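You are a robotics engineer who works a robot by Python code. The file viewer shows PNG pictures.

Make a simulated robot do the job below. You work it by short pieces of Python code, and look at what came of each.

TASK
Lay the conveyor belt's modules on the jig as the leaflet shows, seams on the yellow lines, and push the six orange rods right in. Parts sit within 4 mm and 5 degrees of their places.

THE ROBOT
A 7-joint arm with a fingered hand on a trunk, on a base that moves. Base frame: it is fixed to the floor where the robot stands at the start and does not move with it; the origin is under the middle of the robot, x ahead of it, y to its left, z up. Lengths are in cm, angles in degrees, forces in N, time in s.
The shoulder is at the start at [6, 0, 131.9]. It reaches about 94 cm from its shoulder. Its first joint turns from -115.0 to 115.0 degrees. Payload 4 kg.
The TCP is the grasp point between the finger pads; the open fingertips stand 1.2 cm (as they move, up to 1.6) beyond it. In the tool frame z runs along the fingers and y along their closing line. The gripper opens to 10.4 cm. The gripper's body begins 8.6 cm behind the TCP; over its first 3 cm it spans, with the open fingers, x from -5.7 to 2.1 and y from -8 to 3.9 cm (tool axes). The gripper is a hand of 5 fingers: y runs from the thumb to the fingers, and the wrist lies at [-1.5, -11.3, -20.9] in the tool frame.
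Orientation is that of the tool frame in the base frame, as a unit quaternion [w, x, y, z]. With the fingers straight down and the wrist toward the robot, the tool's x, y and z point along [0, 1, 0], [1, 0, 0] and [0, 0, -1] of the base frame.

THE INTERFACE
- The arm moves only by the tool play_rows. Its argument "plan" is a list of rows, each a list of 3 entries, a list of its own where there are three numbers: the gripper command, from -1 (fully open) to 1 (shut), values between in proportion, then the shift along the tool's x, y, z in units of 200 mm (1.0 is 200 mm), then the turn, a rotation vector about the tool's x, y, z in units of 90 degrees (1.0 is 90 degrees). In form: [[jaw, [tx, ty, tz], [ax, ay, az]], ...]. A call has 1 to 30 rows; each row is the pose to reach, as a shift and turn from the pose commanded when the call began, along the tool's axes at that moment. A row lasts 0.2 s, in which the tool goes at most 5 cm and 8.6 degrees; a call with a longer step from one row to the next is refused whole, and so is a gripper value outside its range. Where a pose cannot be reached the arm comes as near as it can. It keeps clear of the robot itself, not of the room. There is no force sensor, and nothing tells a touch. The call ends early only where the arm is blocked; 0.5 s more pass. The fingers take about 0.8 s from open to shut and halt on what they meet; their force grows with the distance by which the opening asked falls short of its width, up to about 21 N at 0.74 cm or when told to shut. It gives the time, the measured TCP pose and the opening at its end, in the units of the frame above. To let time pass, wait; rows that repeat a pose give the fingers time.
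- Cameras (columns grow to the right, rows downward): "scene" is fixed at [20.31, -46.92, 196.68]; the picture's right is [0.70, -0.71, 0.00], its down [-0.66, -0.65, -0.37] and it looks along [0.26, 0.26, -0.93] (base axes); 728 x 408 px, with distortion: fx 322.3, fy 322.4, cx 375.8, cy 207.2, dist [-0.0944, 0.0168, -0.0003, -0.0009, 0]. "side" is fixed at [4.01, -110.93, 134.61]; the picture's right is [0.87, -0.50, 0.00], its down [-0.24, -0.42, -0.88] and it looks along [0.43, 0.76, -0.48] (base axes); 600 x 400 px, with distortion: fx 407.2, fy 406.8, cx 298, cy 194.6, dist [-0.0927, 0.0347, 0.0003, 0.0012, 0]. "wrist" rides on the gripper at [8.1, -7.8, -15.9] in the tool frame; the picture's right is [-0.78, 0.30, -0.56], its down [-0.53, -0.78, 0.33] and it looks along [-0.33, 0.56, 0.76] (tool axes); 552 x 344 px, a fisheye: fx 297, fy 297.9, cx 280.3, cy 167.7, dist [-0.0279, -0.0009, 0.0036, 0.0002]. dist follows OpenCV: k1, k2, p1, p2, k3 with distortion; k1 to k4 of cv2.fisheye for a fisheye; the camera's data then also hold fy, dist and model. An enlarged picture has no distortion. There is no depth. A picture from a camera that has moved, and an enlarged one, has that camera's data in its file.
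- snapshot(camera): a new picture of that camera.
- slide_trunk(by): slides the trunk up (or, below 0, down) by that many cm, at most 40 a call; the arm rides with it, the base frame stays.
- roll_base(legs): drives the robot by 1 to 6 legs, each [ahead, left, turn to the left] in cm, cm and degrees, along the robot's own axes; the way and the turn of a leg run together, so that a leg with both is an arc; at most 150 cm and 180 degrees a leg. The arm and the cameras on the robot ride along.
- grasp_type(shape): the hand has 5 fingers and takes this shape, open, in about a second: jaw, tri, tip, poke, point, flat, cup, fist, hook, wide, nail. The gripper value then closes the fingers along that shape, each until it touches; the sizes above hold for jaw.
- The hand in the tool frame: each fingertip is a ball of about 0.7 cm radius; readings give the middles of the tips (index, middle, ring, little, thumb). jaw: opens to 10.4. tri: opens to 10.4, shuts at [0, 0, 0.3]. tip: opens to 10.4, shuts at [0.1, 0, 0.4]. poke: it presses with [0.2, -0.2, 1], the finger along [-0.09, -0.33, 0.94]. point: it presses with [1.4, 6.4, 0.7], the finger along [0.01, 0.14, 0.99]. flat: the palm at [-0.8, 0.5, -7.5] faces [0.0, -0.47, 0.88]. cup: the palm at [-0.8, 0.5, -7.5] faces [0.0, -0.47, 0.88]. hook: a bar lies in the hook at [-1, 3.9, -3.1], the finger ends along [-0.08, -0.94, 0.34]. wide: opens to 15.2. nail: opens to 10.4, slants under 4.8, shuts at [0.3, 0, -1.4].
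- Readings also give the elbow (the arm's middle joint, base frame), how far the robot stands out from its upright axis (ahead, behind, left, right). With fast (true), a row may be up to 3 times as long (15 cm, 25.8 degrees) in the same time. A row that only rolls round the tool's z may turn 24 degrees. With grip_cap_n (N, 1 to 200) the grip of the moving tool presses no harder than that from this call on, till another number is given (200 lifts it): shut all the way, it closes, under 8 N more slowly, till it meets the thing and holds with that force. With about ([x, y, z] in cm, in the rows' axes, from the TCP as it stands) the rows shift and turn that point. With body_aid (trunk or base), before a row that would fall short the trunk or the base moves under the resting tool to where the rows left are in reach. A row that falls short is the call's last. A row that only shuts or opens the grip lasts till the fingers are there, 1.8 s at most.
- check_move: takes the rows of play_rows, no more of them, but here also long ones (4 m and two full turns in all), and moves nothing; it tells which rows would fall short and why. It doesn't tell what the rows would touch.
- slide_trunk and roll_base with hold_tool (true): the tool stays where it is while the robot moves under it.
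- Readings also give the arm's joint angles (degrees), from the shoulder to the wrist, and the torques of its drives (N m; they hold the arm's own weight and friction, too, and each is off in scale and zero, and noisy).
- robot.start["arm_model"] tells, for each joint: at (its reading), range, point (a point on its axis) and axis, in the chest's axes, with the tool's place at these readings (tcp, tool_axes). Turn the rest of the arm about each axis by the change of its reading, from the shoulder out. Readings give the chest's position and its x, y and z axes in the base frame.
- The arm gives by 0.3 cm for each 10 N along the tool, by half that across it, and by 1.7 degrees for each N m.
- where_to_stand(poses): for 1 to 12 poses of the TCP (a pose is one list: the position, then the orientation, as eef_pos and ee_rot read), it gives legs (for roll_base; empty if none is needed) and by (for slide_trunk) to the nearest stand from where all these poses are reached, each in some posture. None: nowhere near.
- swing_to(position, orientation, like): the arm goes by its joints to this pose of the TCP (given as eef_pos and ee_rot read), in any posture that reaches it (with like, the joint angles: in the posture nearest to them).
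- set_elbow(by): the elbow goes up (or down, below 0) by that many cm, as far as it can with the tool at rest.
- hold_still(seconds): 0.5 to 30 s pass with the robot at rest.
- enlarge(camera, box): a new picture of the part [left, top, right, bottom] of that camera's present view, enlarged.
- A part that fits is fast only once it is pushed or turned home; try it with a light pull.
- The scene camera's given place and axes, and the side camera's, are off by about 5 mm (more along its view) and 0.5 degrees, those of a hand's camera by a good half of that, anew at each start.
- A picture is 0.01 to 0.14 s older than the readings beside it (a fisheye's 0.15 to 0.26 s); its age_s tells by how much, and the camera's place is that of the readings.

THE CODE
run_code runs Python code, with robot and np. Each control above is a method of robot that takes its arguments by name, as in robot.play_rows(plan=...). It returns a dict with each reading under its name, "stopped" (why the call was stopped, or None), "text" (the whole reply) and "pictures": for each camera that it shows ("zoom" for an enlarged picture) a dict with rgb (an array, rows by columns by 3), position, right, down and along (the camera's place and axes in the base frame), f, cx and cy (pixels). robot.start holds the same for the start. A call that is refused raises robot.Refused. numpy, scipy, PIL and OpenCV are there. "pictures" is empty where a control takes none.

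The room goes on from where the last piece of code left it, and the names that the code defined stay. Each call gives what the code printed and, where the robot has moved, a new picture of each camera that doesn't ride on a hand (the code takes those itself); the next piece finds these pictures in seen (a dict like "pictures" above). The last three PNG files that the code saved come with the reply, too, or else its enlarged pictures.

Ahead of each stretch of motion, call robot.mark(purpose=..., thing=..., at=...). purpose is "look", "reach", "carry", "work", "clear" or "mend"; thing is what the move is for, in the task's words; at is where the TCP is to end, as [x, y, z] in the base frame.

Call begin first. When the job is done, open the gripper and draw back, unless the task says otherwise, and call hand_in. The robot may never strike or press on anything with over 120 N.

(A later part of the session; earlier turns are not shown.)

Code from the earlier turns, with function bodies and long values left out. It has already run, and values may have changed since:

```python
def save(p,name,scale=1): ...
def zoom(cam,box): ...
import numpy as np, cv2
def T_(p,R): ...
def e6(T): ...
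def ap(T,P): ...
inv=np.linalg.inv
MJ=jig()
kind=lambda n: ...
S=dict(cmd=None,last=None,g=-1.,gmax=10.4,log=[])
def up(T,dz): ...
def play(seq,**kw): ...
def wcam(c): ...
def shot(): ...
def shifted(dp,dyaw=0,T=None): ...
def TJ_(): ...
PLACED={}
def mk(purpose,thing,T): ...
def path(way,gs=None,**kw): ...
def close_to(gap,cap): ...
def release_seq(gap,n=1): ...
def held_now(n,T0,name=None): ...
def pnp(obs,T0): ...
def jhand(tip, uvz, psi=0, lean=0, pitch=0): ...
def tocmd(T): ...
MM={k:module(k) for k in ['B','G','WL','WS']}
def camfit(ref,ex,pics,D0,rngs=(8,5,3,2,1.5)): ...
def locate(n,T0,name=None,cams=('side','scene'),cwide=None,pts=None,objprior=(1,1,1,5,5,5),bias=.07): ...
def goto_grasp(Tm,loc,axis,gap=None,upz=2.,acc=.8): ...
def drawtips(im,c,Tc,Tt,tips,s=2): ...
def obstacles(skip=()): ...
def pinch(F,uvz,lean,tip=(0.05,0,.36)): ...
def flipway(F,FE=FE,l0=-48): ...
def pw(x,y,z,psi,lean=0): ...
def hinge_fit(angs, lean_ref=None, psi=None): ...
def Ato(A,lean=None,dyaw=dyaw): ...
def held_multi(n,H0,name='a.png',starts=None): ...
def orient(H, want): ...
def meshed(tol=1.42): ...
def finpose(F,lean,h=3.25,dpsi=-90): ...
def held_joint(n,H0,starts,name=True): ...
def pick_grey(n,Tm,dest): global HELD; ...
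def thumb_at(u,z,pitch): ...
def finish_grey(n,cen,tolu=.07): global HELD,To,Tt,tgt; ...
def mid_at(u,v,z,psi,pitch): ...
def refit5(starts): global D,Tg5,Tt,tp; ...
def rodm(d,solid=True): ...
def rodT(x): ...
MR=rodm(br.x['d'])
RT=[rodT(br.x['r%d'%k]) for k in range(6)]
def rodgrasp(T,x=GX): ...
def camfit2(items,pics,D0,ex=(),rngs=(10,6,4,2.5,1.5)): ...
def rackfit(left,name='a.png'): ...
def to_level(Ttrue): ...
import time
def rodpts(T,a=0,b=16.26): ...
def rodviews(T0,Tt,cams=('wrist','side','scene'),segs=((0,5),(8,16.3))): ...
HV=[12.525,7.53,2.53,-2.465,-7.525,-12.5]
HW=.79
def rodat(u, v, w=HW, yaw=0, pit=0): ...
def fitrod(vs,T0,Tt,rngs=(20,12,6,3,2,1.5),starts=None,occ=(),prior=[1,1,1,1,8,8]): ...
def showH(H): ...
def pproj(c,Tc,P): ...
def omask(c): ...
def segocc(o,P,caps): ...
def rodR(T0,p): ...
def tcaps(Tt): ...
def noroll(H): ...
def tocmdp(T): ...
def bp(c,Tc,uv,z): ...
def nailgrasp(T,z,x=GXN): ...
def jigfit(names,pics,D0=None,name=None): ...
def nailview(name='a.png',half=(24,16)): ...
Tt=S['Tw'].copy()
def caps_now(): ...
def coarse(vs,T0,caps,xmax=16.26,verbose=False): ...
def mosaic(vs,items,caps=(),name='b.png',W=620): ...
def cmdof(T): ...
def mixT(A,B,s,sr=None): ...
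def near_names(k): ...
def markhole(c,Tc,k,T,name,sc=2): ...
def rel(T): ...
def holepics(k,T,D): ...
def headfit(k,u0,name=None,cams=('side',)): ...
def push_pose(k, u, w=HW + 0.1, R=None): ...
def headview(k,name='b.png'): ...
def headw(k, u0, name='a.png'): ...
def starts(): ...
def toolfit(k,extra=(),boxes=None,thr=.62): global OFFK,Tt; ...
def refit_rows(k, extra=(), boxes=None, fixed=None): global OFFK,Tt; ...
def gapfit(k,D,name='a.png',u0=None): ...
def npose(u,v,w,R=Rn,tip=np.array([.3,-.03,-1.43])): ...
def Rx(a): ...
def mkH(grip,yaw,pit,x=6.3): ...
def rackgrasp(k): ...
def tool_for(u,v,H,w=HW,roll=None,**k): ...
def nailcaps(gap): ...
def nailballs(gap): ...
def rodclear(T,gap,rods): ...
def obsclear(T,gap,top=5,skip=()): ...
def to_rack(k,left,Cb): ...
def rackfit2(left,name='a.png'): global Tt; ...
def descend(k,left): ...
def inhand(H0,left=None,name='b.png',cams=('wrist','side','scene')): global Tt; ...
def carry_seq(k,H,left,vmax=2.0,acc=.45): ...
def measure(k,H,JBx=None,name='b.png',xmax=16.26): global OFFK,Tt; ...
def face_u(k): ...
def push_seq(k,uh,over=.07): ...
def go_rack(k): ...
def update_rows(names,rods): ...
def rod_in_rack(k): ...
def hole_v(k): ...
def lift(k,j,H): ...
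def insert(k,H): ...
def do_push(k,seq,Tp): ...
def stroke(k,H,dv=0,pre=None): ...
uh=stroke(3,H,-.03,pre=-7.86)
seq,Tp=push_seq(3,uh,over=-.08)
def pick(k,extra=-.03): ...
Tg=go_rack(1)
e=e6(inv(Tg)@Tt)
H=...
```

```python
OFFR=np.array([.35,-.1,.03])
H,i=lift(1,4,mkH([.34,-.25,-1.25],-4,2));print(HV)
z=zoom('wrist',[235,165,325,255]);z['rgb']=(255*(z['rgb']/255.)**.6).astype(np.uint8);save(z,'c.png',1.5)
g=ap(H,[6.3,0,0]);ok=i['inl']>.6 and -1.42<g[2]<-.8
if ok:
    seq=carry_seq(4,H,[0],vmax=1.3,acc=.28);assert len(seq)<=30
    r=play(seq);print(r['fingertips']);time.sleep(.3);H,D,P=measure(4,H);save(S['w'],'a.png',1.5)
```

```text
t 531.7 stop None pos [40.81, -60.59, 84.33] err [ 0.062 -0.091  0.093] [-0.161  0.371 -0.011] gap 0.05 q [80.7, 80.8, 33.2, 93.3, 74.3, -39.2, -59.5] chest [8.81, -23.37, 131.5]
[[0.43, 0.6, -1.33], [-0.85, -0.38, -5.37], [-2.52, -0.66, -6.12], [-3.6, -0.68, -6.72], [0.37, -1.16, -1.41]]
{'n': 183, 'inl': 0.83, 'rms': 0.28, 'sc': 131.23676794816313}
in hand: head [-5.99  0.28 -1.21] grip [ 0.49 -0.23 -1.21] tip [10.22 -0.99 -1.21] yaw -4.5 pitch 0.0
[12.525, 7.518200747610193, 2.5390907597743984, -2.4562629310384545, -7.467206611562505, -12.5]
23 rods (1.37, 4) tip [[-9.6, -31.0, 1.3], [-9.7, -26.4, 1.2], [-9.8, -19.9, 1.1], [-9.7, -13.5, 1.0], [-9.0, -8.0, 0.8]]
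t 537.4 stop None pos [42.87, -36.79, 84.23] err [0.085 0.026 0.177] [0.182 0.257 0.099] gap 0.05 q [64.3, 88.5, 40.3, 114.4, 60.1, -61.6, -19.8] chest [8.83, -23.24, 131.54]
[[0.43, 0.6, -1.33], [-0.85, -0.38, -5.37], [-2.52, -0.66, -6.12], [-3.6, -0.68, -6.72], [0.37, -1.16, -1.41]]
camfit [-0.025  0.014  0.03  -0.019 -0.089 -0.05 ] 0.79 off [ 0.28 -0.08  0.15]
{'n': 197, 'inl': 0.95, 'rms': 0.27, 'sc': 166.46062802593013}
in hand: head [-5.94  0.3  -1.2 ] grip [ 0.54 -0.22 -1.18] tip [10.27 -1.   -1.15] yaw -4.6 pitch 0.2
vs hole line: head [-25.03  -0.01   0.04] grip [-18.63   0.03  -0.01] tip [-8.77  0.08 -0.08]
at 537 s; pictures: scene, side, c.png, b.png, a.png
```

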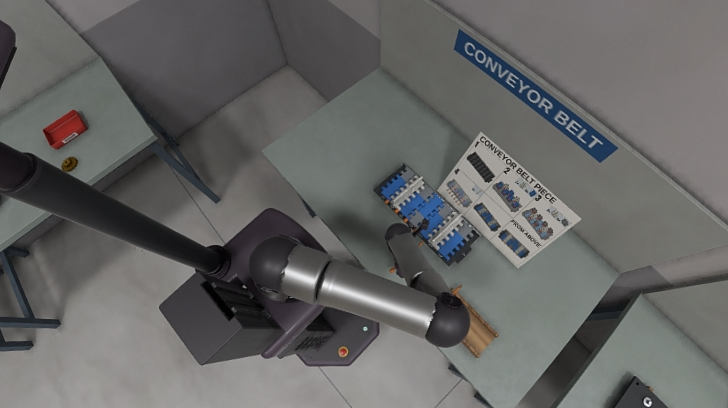

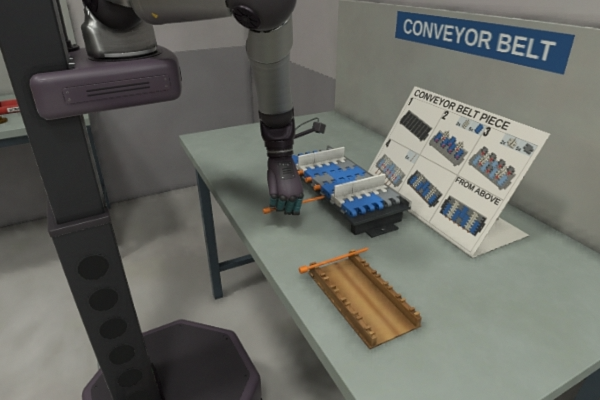

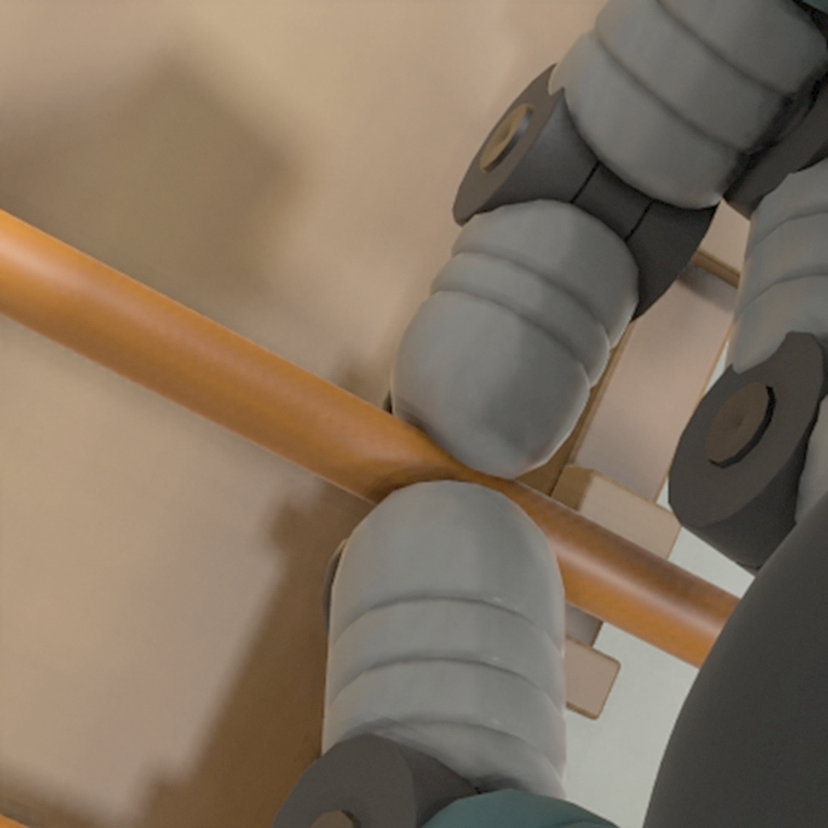

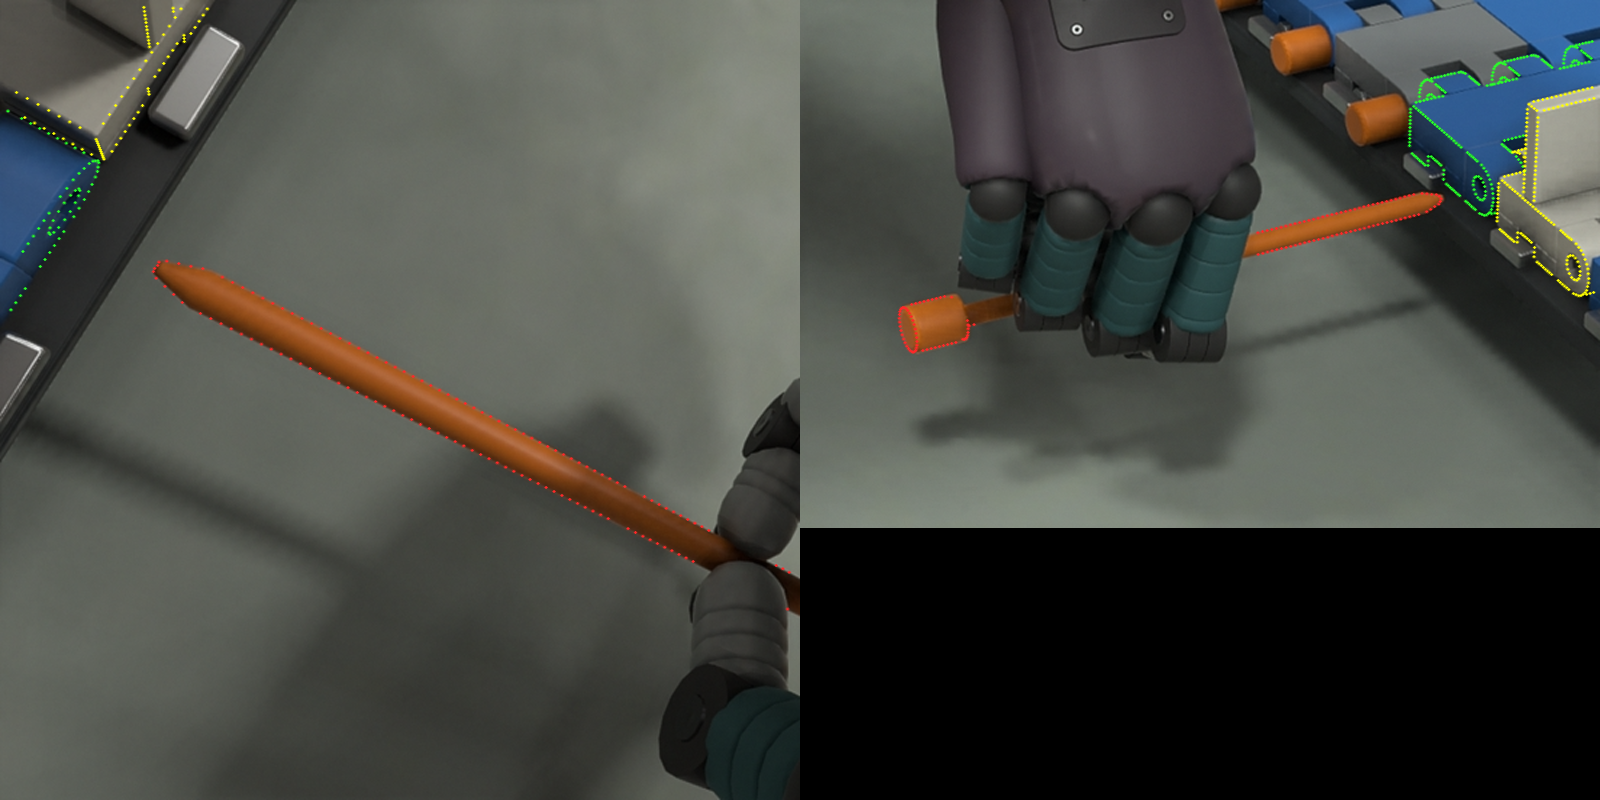

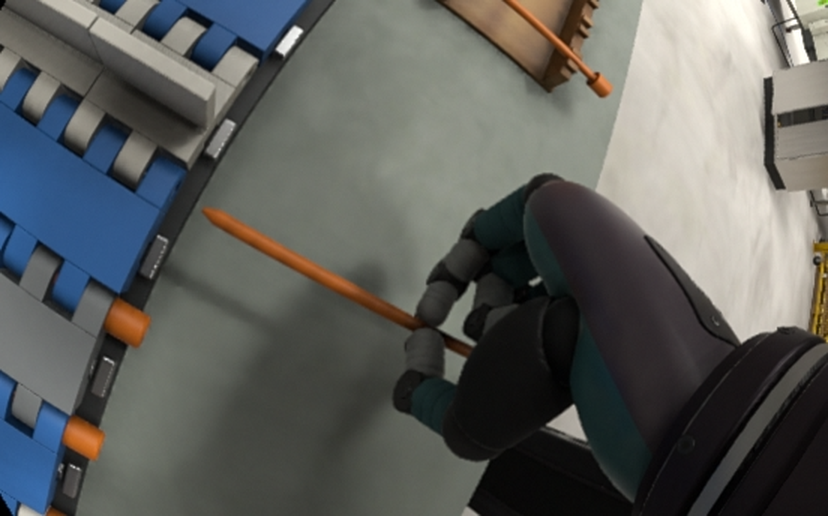

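```python
k=4;mk('work','orange rod',tool_for(.3,HV[k],H))
C1=rel(tool_for(-8.3,HV[k]+.07,H,w=HW+.03));C2=rel(tool_for(.3,HV[k]+.05,H,w=HW+.02))
seq=path([C1,C2],vmax=.8,acc=.13,blend=.3);print(len(seq));r=play(seq);print(r['fingertips']);time.sleep(.3)
D=toolfit(k,[(MR,rodat(.3,HV[k]))]+[(MR,TJ_()@PLACED['R%d'%j]) for j in range(max(0,k-2),k)]);uh=headfit(k,-15.96,'b.png');save(S['w'],'a.png',1.5)
seq,Tp=push_seq(4,uh,over=-.04)
```

```text
18
t 541.3 stop None pos [51.94, -37.35, 84.14] err [ 0.089 -0.024  0.066] [ 0.091  0.287 -0.008] gap 0.05 q [56.4, 89.7, 45.9, 100.1, 71.0, -62.0, -29.1] chest [8.87, -23.23, 131.52]
[[0.43, 0.6, -1.33], [-0.85, -0.38, -5.37], [-2.52, -0.66, -6.12], [-3.6, -0.68, -6.72], [0.37, -1.16, -1.41]]
camfit [-0.016 -0.141  0.169 -0.024  0.136 -0.011] 0.82 off [ 0.14 -0.13  0.15] tcp [ -10.143   -7.231   -0.363 -160.286    1.582   -4.629]
head [-16.03  -7.47   0.8 ] {'n': 85, 'inl': 0.79, 'rms': 0.35, 'sc': 55.23816798676395}
tips at [-9.79 -7.63  1.02] face -7.53
22 rod clearance sliding back [(0.73, 0), (0.81, 0), (0.8, 0), (0.43, 0), (0.42, 0), (0.81, 0), (1.04, 0)] end [(0.75, 'deck'), (1.13, 'B2')] [(1.38, 0)]
at 541 s; pictures: scene, side, b.png, a.png
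```

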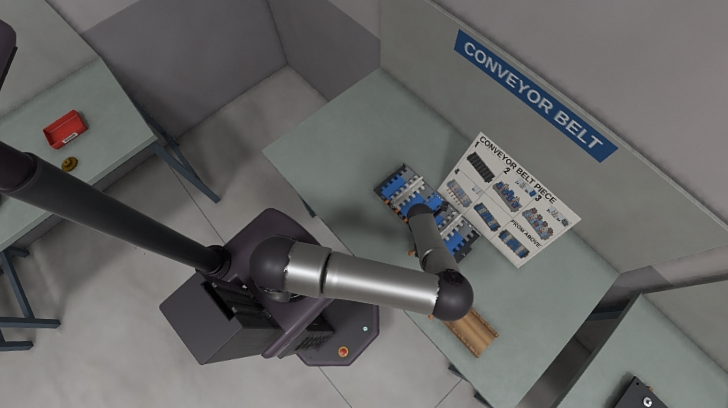

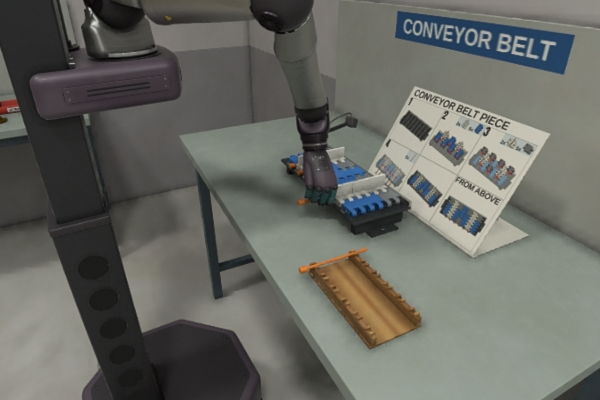

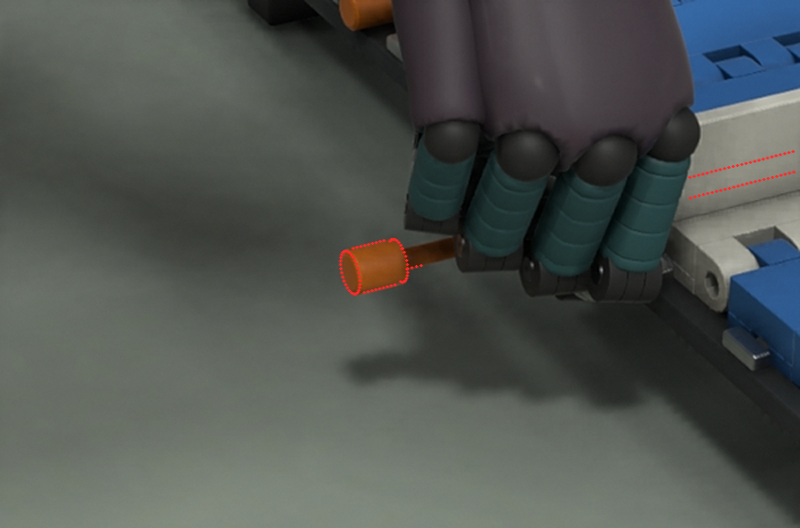

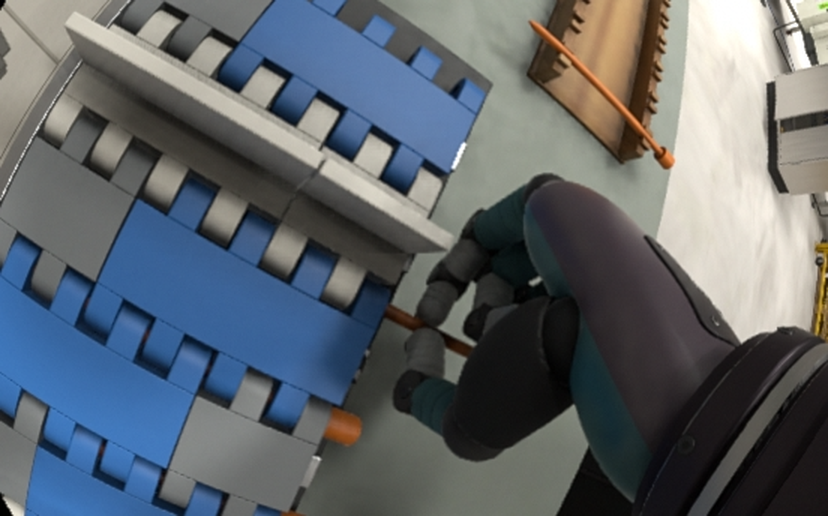

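```python
g=do_push(4,seq,Tp)
```

```text
t 548.1 stop None pos [52.05, -37.09, 83.8] err [ 0.145  0.072 -0.082] [-0.147  0.313  0.137] gap 0.0 q [56.9, 89.5, 45.3, 101.5, 68.1, -60.7, -27.4] chest [8.98, -23.25, 131.39]
[[0.4, 0.31, -1.5], [-0.8, -0.25, -5.9], [-2.53, -0.39, -6.56], [-3.75, -0.66, -6.94], [0.21, -0.7, -1.47]] [-0.64, -18.72, 5.66, -0.03, 0.08, -0.32, -0.28]
camfit [ 0.061 -0.08   0.107 -0.119  0.157 -0.038] 0.69 off [ 0.16 -0.15  0.16] tcp [ -10.077   -7.082   -0.542 -160.108   -0.26    -3.599]
B5 [-2.552 -5.005  0.     0.     0.    -0.565] {'n': 953, 'inl': 0.67, 'rms': 0.38, 'sc': 498.29007838200664} face [-7.53 -7.46  0.  ]
head [-9.11 -7.46  0.74] {'n': 101, 'inl': 0.71, 'rms': 0.37, 'sc': 55.28063794091018} gap 0.08
at 548 s; pictures: scene, side, a.png, c.png
```

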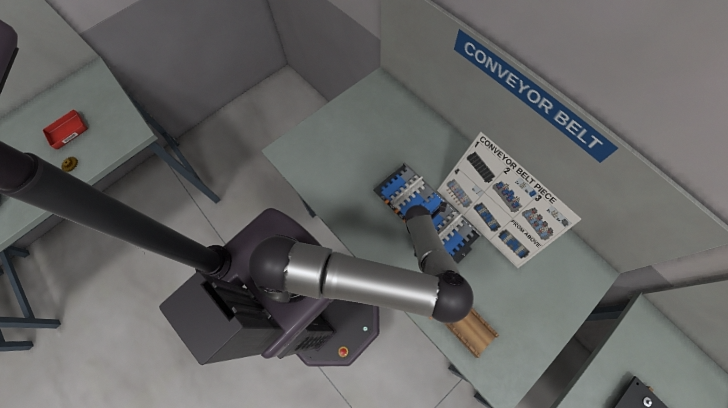

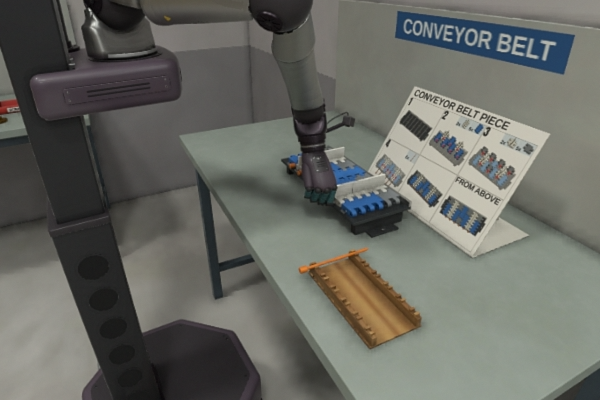

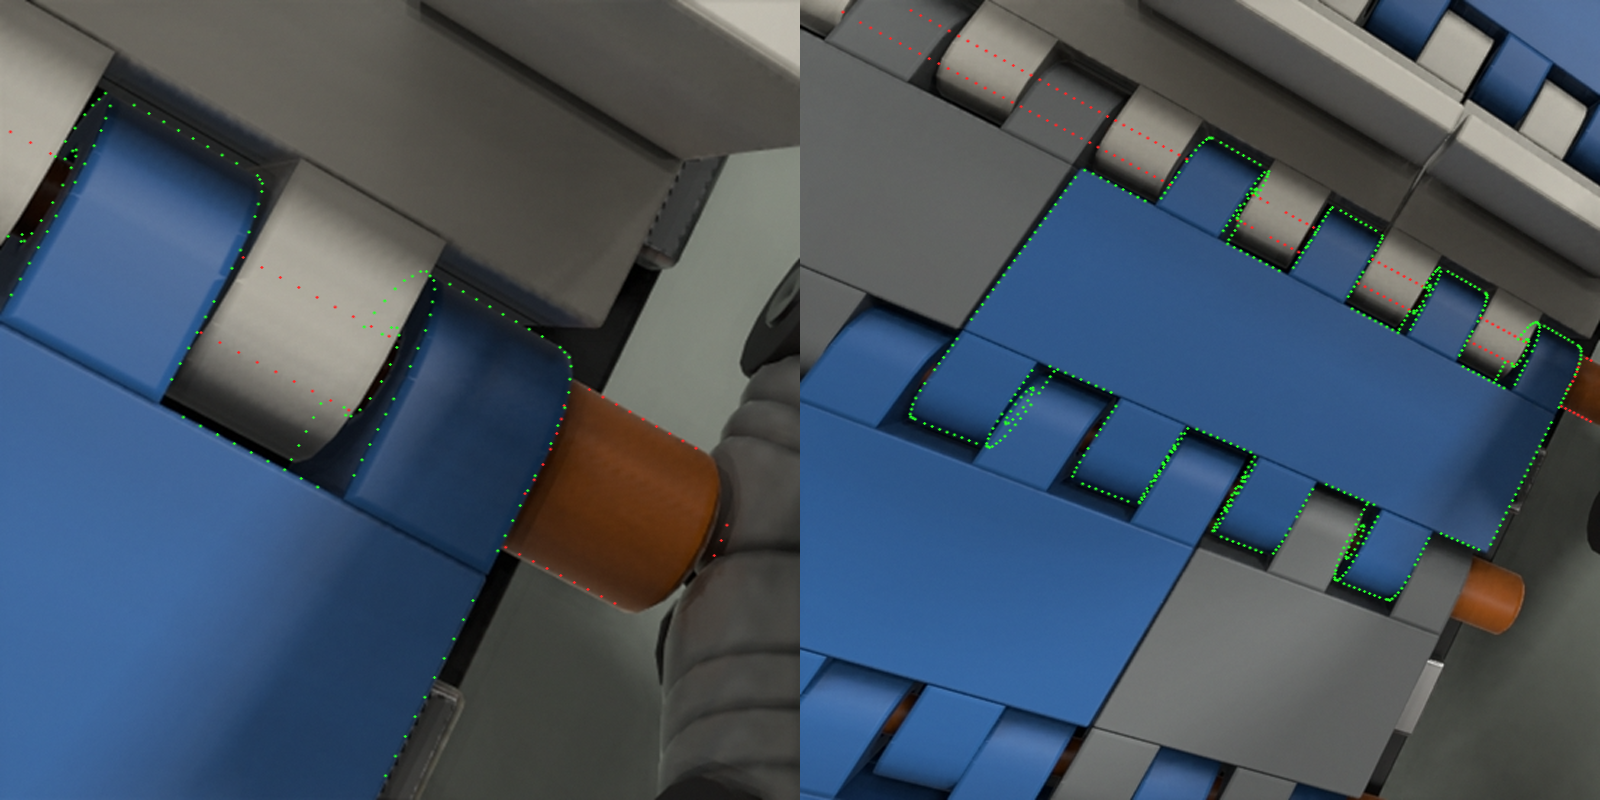

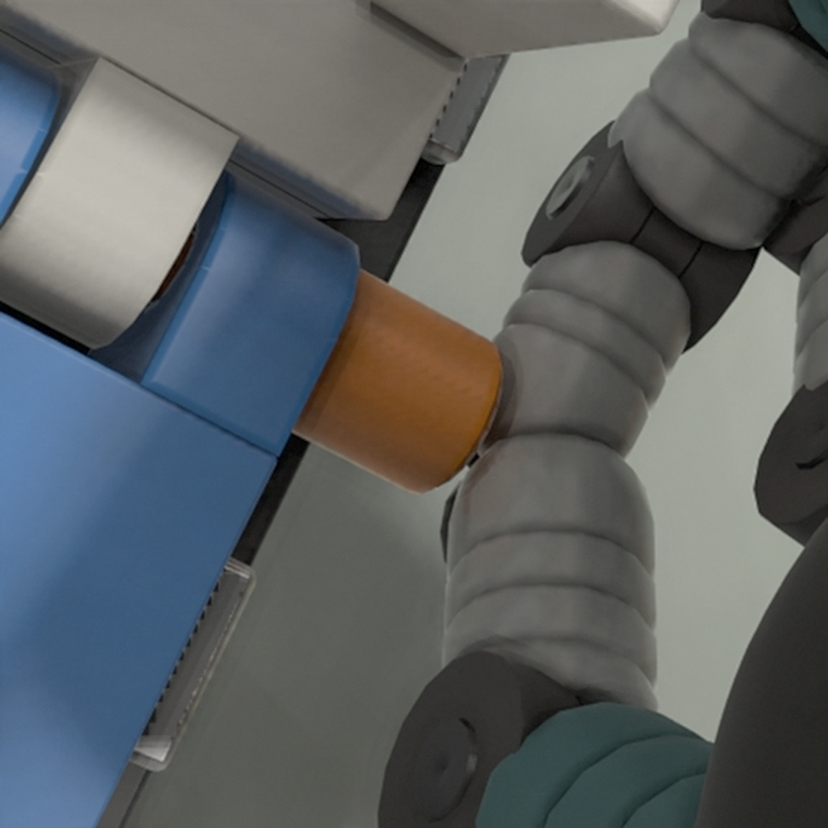

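```python
PLACED['R4']=T_([-9.02,-7.46,.73],np.eye(3))
OFFR=np.array([.3,-.2,.13])
Tg=go_rack(0);update_rows(['B5','G4','WS2','WL1','B2','G5'],[3,4])
```

```text
11 rods (1.16, 3) obs (3.56, 'table')
t 550.8 stop None pos [41.08, -56.76, 84.02] err [ 0.112 -0.04   0.167] [ 0.033 -0.186 -0.227] gap 1.8 q [80.2, 81.6, 34.3, 98.5, 67.8, -41.9, -50.7] chest [8.92, -23.22, 131.53]
[[0.31, 1.67, -1.36], [-0.91, -0.39, -4.68], [-2.46, -0.69, -5.48], [-3.59, -0.76, -6.19], [0.18, -1.67, -1.51]]
rackfit [ 0.162  0.239 -0.192 -0.    -0.026 -0.104] 0.83 off [ 0.35  0.11 -0.06]
in target frame [ 0.025 -1.021 -1.87   0.001  0.13   0.128]
B5 [-2.528 -4.997 -0.104] 413 0.73 was [-2.564 -5.    -0.379]
G4 [ 4.957 -4.987  0.561] 241 0.82 was [ 4.95  -4.991  0.565]
WS2 [-5.023 -9.994 -0.361] 435 0.83 was [ -5.028 -10.008  -0.13 ]
WL1 [  2.464 -10.025   0.44 ] 703 0.86 was [  2.464 -10.025   0.458]
B2 [ -2.581 -15.018  -0.007] 805 0.86 was [ -2.584 -15.017   0.013]
G5 [  4.901 -15.01    0.337] 421 0.85 was [  4.897 -15.006   0.397]
R3 [-8.86 -2.42  0.73] 78 0.79 gap -0.02
R4 [-8.96 -7.46  0.73] 77 0.82 gap -0.03
at 551 s; pictures: scene, side, a.png
```

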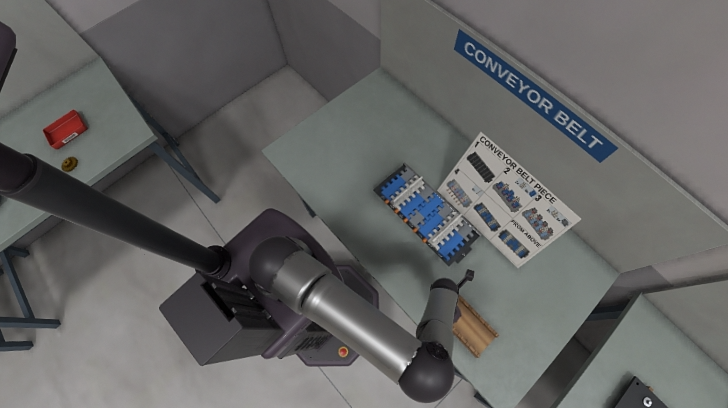

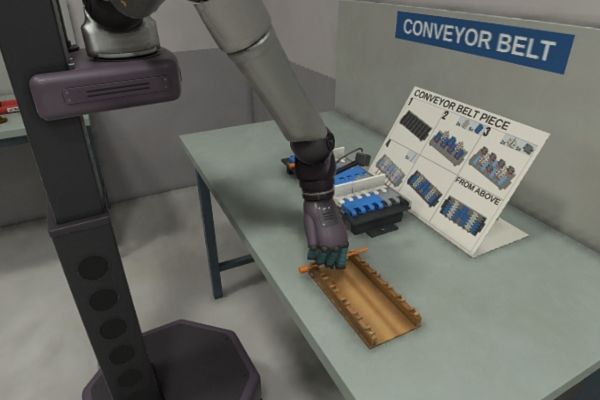

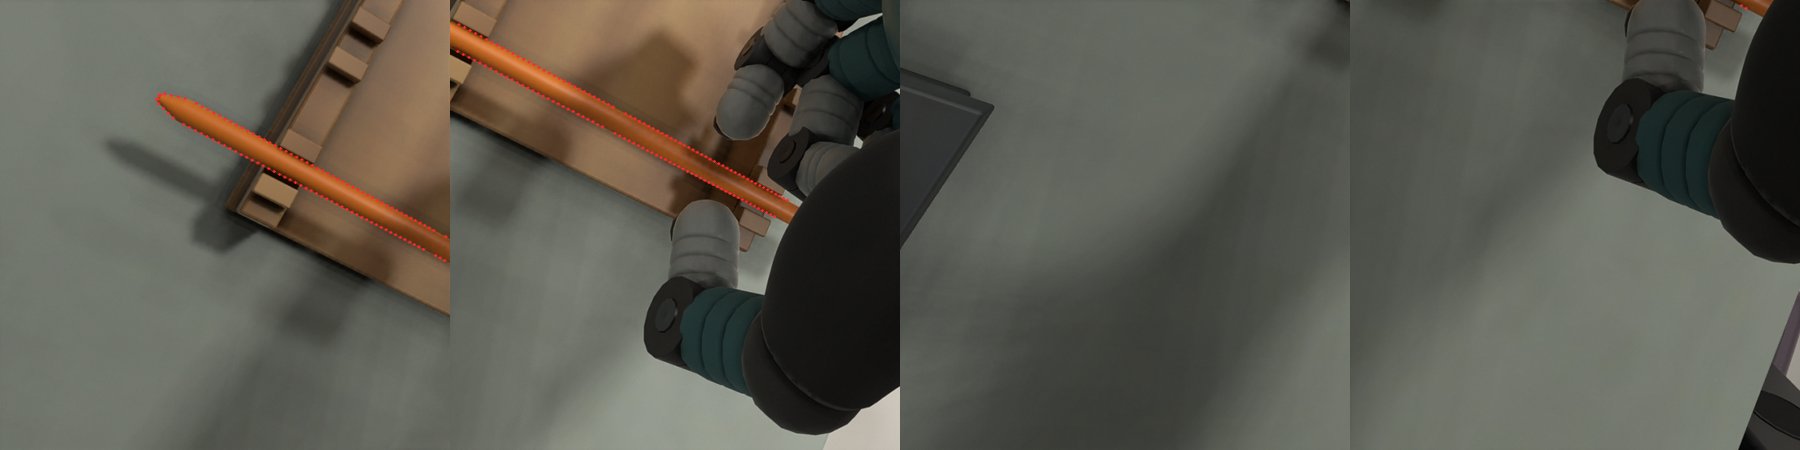

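```python
w=shot();save(w,'b.png',1.5);TJ=TJ_()
def lastfit(name='a.png'):
    global Tt
    shot();pics=[zoom('wrist',b) for b in [[100,110,250,260],[190,150,350,310],[0,200,144,344]]]
    its=[(MR,RT[0]),(MJ,TJ)]+[(MM[kind(n)],TJ@PLACED[n]) for n in('B2','G5')];best=None
    for d in([.35,.1,-.05],[.35,.08,.13],[.33,-.1,.13],[.33,-.1,.3],[.33,.1,.3]):
        o=camfit2(its,pics,T_(S['cmd'][:3,3]+d-S['Tw'][:3,3],np.eye(3)),ex=[its[2],its[3]] if False else ());print(o[1],o[2],((o[0]@S['Tw'])[:3,3]-S['cmd'][:3,3]).round(2))
        if best is None or o[2]>best[2]:best=o
    D=best[0];Tt=D@S['Tw'];mosaic([(c,D@wcam(c)) for c in pics],its,tcaps(Tt),name,W=600)
lastfit();print(e6(inv(Tg)@Tt),S['Tw'][:3,3]-S['cmd'][:3,3])
```

```text
[ 0.144  0.273  0.082 -0.107  0.073 -0.148] 0.67 [0.33 0.15 0.21]
[ 0.144  0.272  0.08  -0.078  0.051 -0.146] 0.69 [0.33 0.15 0.21]
[ 0.073  0.036  0.217  0.029  0.221 -0.204] 0.46 [ 0.26 -0.09  0.35]
[ 0.067  0.035  0.217  0.098  0.169 -0.197] 0.46 [ 0.26 -0.09  0.35]
[ 0.143  0.27   0.073 -0.026  0.035 -0.145] 0.69 [0.33 0.15 0.2 ]
[ 0.004 -1.144 -2.115 -0.086  0.083  0.191] [ 0.189 -0.123  0.13 ]
at 551 s; pictures: b.png, a.png
```

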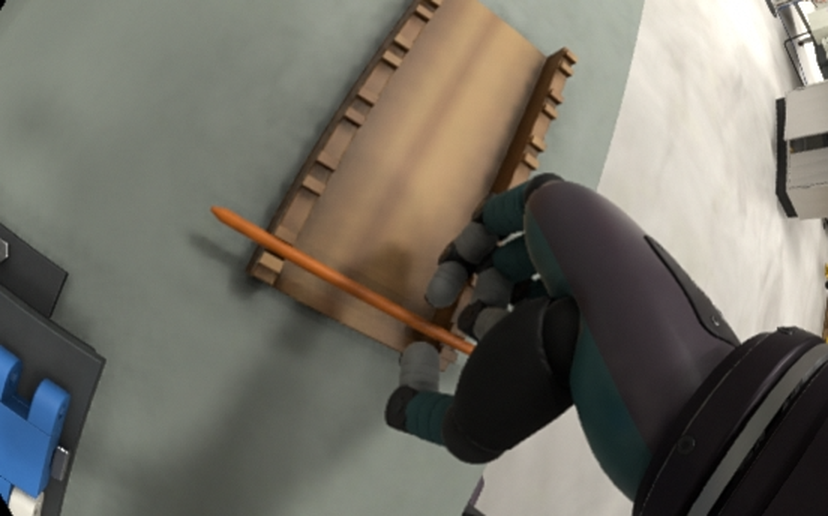

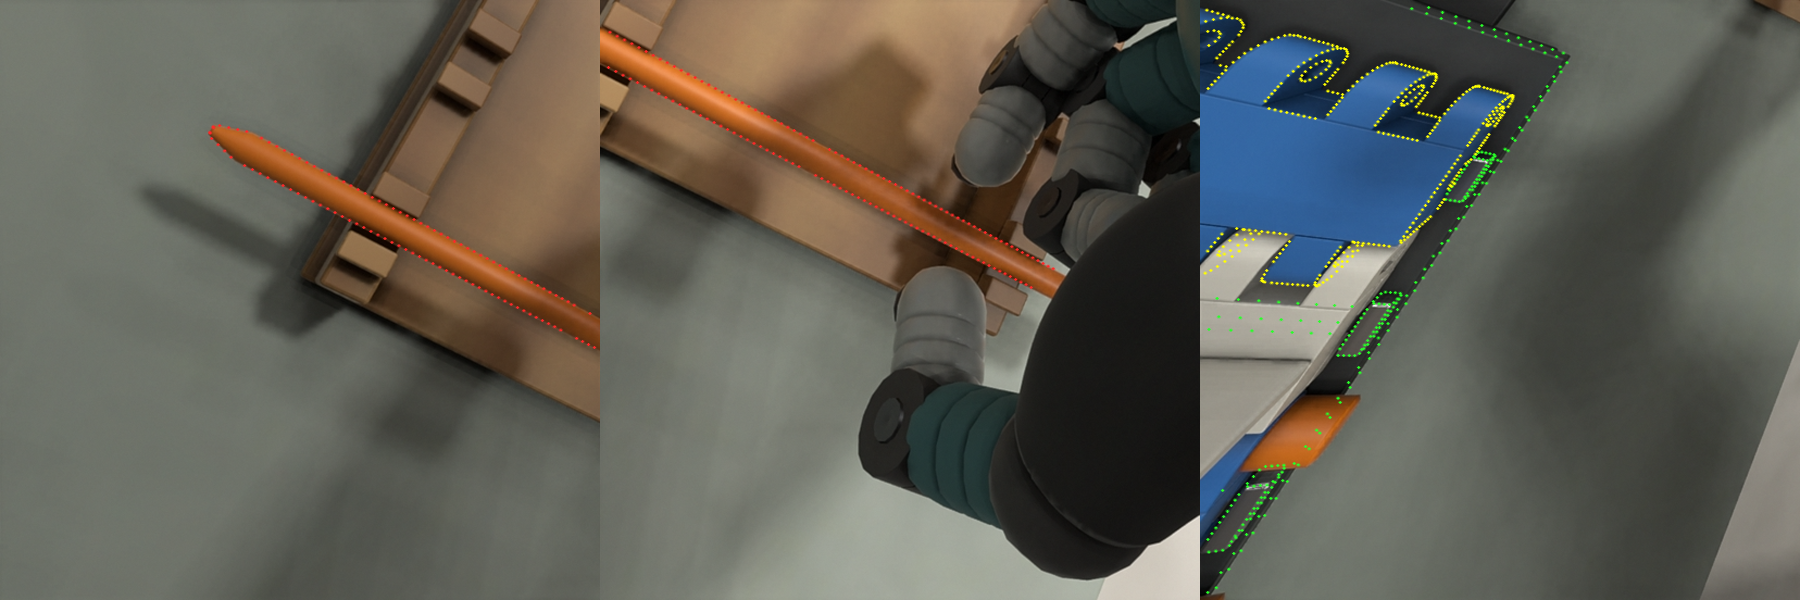

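```python
C=S['cmd'].copy();C[:3,3]=Tg[:3,3]-[.34,-.06,0];C[2,3]=81.51;print(e6(C),e6(Tg))
seq=path([C],vmax=.9,acc=.3);r=play(seq);time.sleep(.3)
def lastfit(name=None,rod=True):
    global Tt
    shot();pics=[zoom('wrist',b) for b in [[100,110,250,260],[190,150,350,310],[0,200,144,344]]]
    its=([(MR,RT[0])] if rod else [])+[(MJ,TJ)]+[(MM[kind(n)],TJ@PLACED[n]) for n in('B2','G5')];best=None
    for d in([.35,.1,.1],[.33,-.1,.13],[.33,-.1,.3],[.33,.1,.3],[.33,-.25,.1]):
        o=camfit2(its,pics if rod else pics[2:],T_(S['cmd'][:3,3]+d-S['Tw'][:3,3],np.eye(3)))
        if best is None or o[2]>best[2]:best=o
    D=best[0];Tt=D@S['Tw'];print(best[1],best[2],'off',(Tt[:3,3]-S['cmd'][:3,3]).round(2))
    if name:mosaic([(c,D@wcam(c)) for c in pics],its,tcaps(Tt),name,W=600)
lastfit('a.png');H=rod_in_rack(0);print(ap(H,[6.3,0,0]))
z=zoom('wrist',[235,165,325,255]);z['rgb']=(255*(z['rgb']/255.)**.6).astype(np.uint8);save(z,'c.png',1.5)
```

```text
[  40.928  -56.86    81.51  -159.949   -0.313   -6.846] [  41.268  -56.92    81.683 -159.949   -0.313   -6.846]
t 552.5 stop None pos [41.14, -56.98, 81.8] err [ 0.212 -0.12   0.29 ] [-0.189 -0.099  0.015] gap 1.8 q [79.0, 84.7, 32.8, 95.5, 65.7, -41.1, -49.5] chest [8.98, -23.26, 131.47]
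[ 0.127 -0.142  0.08   0.046  0.123 -0.105] 0.76 off [ 0.4  -0.16  0.26]
{'n': 193, 'inl': 0.85, 'rms': 0.29, 'sc': 143.1949419267754} [ 0.002 -0.004 -0.006  0.    -0.002  0.008]
in hand: head [-6.    0.12 -1.25] grip [ 0.49 -0.25 -1.08] tip [10.23 -0.81 -0.82] yaw -3.3 pitch 1.5
[ 0.286 -0.241 -1.081]
at 553 s; pictures: scene, side, a.png, c.png
```

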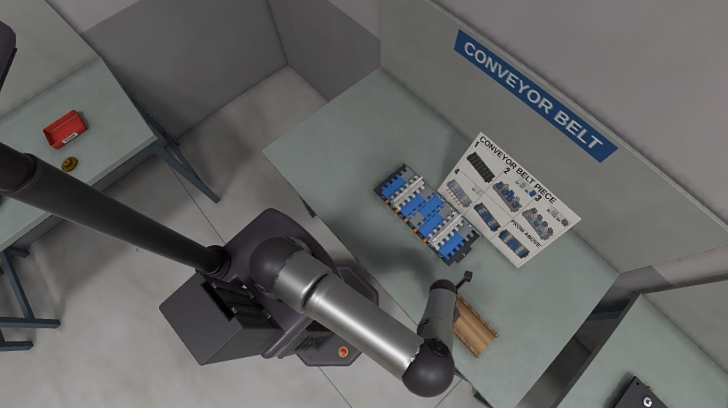

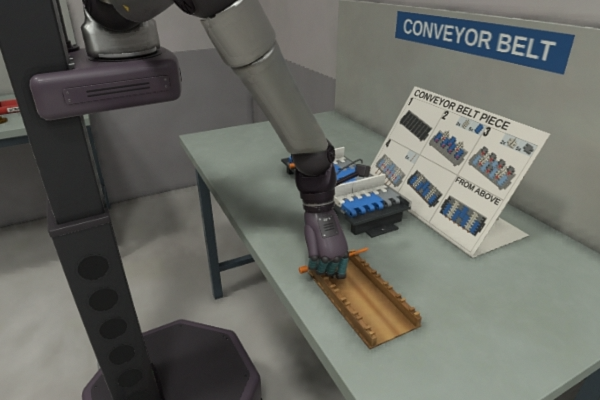

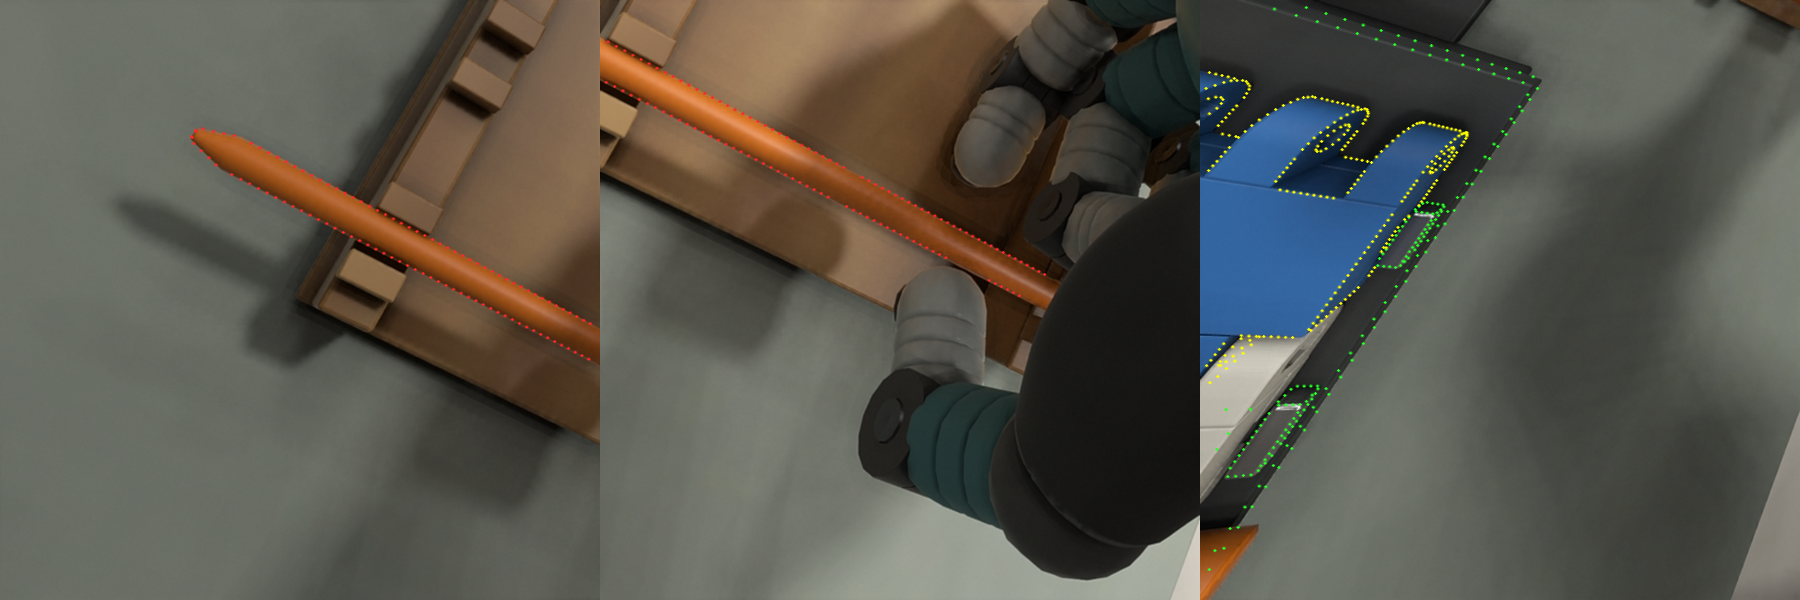

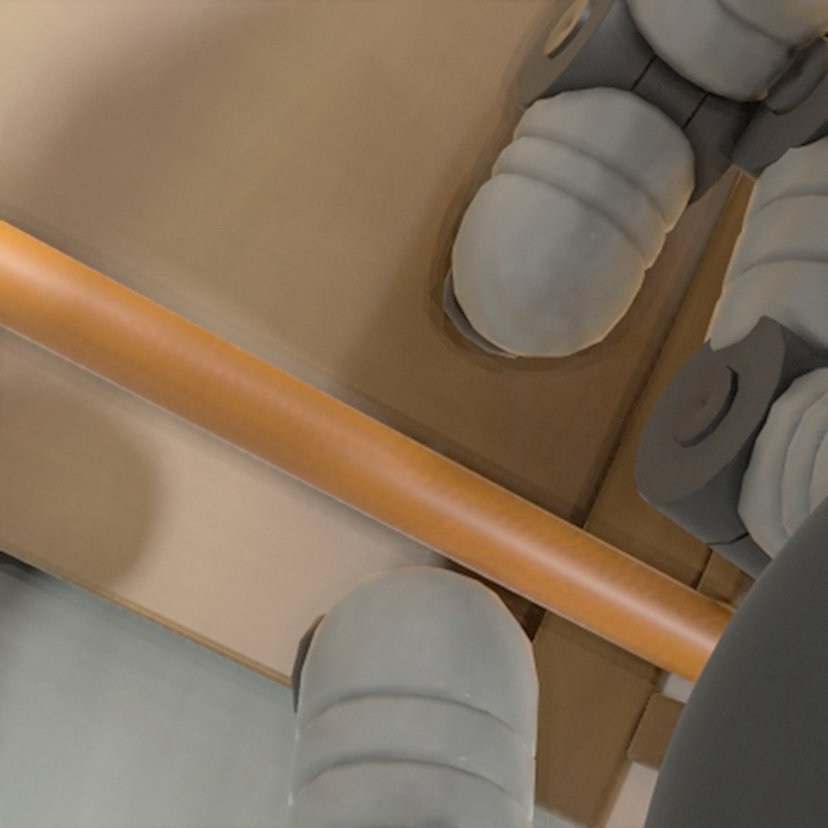

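```python
T1=shifted([0,0,-.06]);r=play([(S['g'],T1),(1.0,T1)],grip_cap_n=5);print(r['fingertips']);time.sleep(1.0)
lastfit(None);H=rod_in_rack(0);print(ap(H,[6.3,0,0]))
z=zoom('wrist',[235,165,325,255]);z['rgb']=(255*(z['rgb']/255.)**.6).astype(np.uint8);save(z,'c.png',1.5)
```

```text
t 554.6 stop None pos [40.98, -57.02, 81.51] err [ 0.052 -0.16   0.06 ] [ 0.031 -0.206 -0.114] gap 0.13 q [79.2, 84.8, 32.8, 95.5, 65.9, -40.9, -49.7] chest [8.97, -23.3, 131.47]
[[0.38, 0.38, -1.43], [-0.89, -0.2, -5.6], [-2.47, -0.65, -6.26], [-3.62, -0.63, -6.72], [0.27, -1.14, -1.52]]
[ 0.143 -0.072 -0.103 -0.098 -0.213  0.091] 0.7 off [ 0.37 -0.19  0.1 ]
{'n': 183, 'inl': 0.83, 'rms': 0.25, 'sc': 134.80591740944206} [-0.05  -0.008 -0.023 -0.     0.003  0.027]
in hand: head [-6.02  0.01 -1.46] grip [ 0.47 -0.35 -1.25] tip [10.21 -0.89 -0.92] yaw -3.2 pitch 1.9
[ 0.269 -0.34  -1.253]
at 555 s; pictures: scene, side, c.png
```

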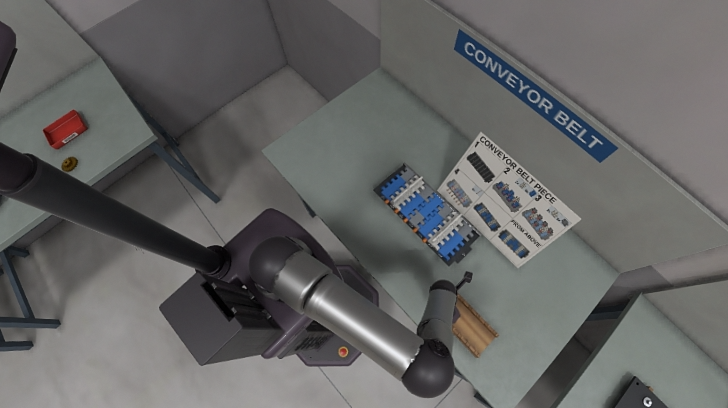

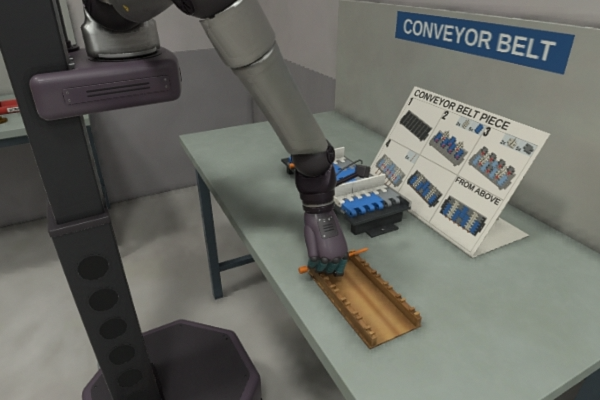

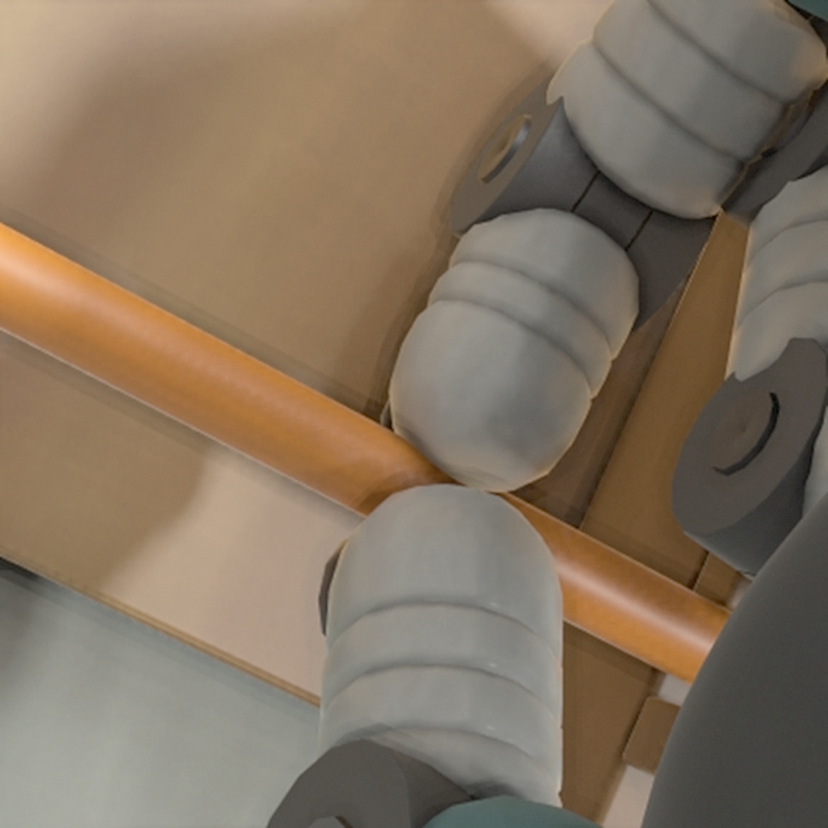

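```python
OFFR=np.array([.35,-.1,.03]);OFFJ=np.array([.24,-.08,.12])
H,i=lift(0,5,mkH([.3,-.3,-1.15],-3.3,4));print(HV)
z=zoom('wrist',[235,165,325,255]);z['rgb']=(255*(z['rgb']/255.)**.6).astype(np.uint8);save(z,'c.png',1.5)
g=ap(H,[6.3,0,0]);ok=i['inl']>.6 and -1.42<g[2]<-.8
if ok:
    seq=carry_seq(5,H,[],vmax=1.2,acc=.25);assert len(seq)<=30
    print('rack clearance',min(obsclear(T,.2,1)[0] for g,T in seq))
    r=play(seq);print(r['fingertips']);time.sleep(.3);H,D,P=measure(5,H,JBx=[[0,40,170,200],[0,170,140,330]]);save(S['w'],'a.png',1.5)
```

```text
t 556.4 stop None pos [41.0, -56.93, 84.25] err [ 0.072 -0.07   0.05 ] [ 0.031 -0.206 -0.114] gap 0.0 q [80.1, 81.3, 34.1, 98.5, 68.1, -41.7, -50.9] chest [8.91, -23.37, 131.57]
[[0.37, 0.54, -1.32], [-0.83, -0.36, -5.33], [-2.53, -0.57, -6.09], [-3.61, -0.65, -6.71], [0.32, -1.14, -1.53]]
{'n': 178, 'inl': 0.94, 'rms': 0.28, 'sc': 145.88999646102587}
in hand: head [-6.02 -0.16 -1.98] grip [ 0.4  -0.31 -0.98] tip [10.05 -0.53  0.52] yaw -1.3 pitch 8.8
[12.525, 7.518200747610193, 2.5390907597743984, -2.4562629310384545, -7.467206611562505, -12.478790247117685]
18 rods None tip [[-9.7, -27.1, -0.5], [-9.8, -23.3, 0.3], [-9.6, -17.6, 0.9], [-9.0, -12.9, 0.8]]
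rack clearance (1.01, 'rack')
t 560.4 stop None pos [42.72, -42.1, 84.26] err [ 0.027 -0.073  0.074] [-0.098  0.171  0.197] gap 0.0 q [77.4, 89.6, 39.4, 116.1, 44.2, -57.6, -20.1] chest [8.82, -23.23, 131.54]
[[0.48, 0.52, -1.27], [-0.83, -0.36, -5.33], [-2.53, -0.57, -6.09], [-3.61, -0.65, -6.71], [0.32, -1.14, -1.53]]
camfit [-0.042 -0.331  0.115 -0.175  0.05   0.01 ] 0.73 off [ 0.2  -0.37  0.13]
{'n': 189, 'inl': 0.96, 'rms': 0.23, 'sc': 166.5592090619206}
in hand: head [-6.01 -0.09 -1.86] grip [ 0.43 -0.31 -1.01] tip [10.1  -0.64  0.26] yaw -2.0 pitch 7.5
vs hole line: head [-25.16  -0.33  -0.1 ] grip [-18.76  -0.3    0.05] tip [-8.9  -0.25  0.27]
at 560 s; pictures: scene, side, c.png, b.png, a.png
```

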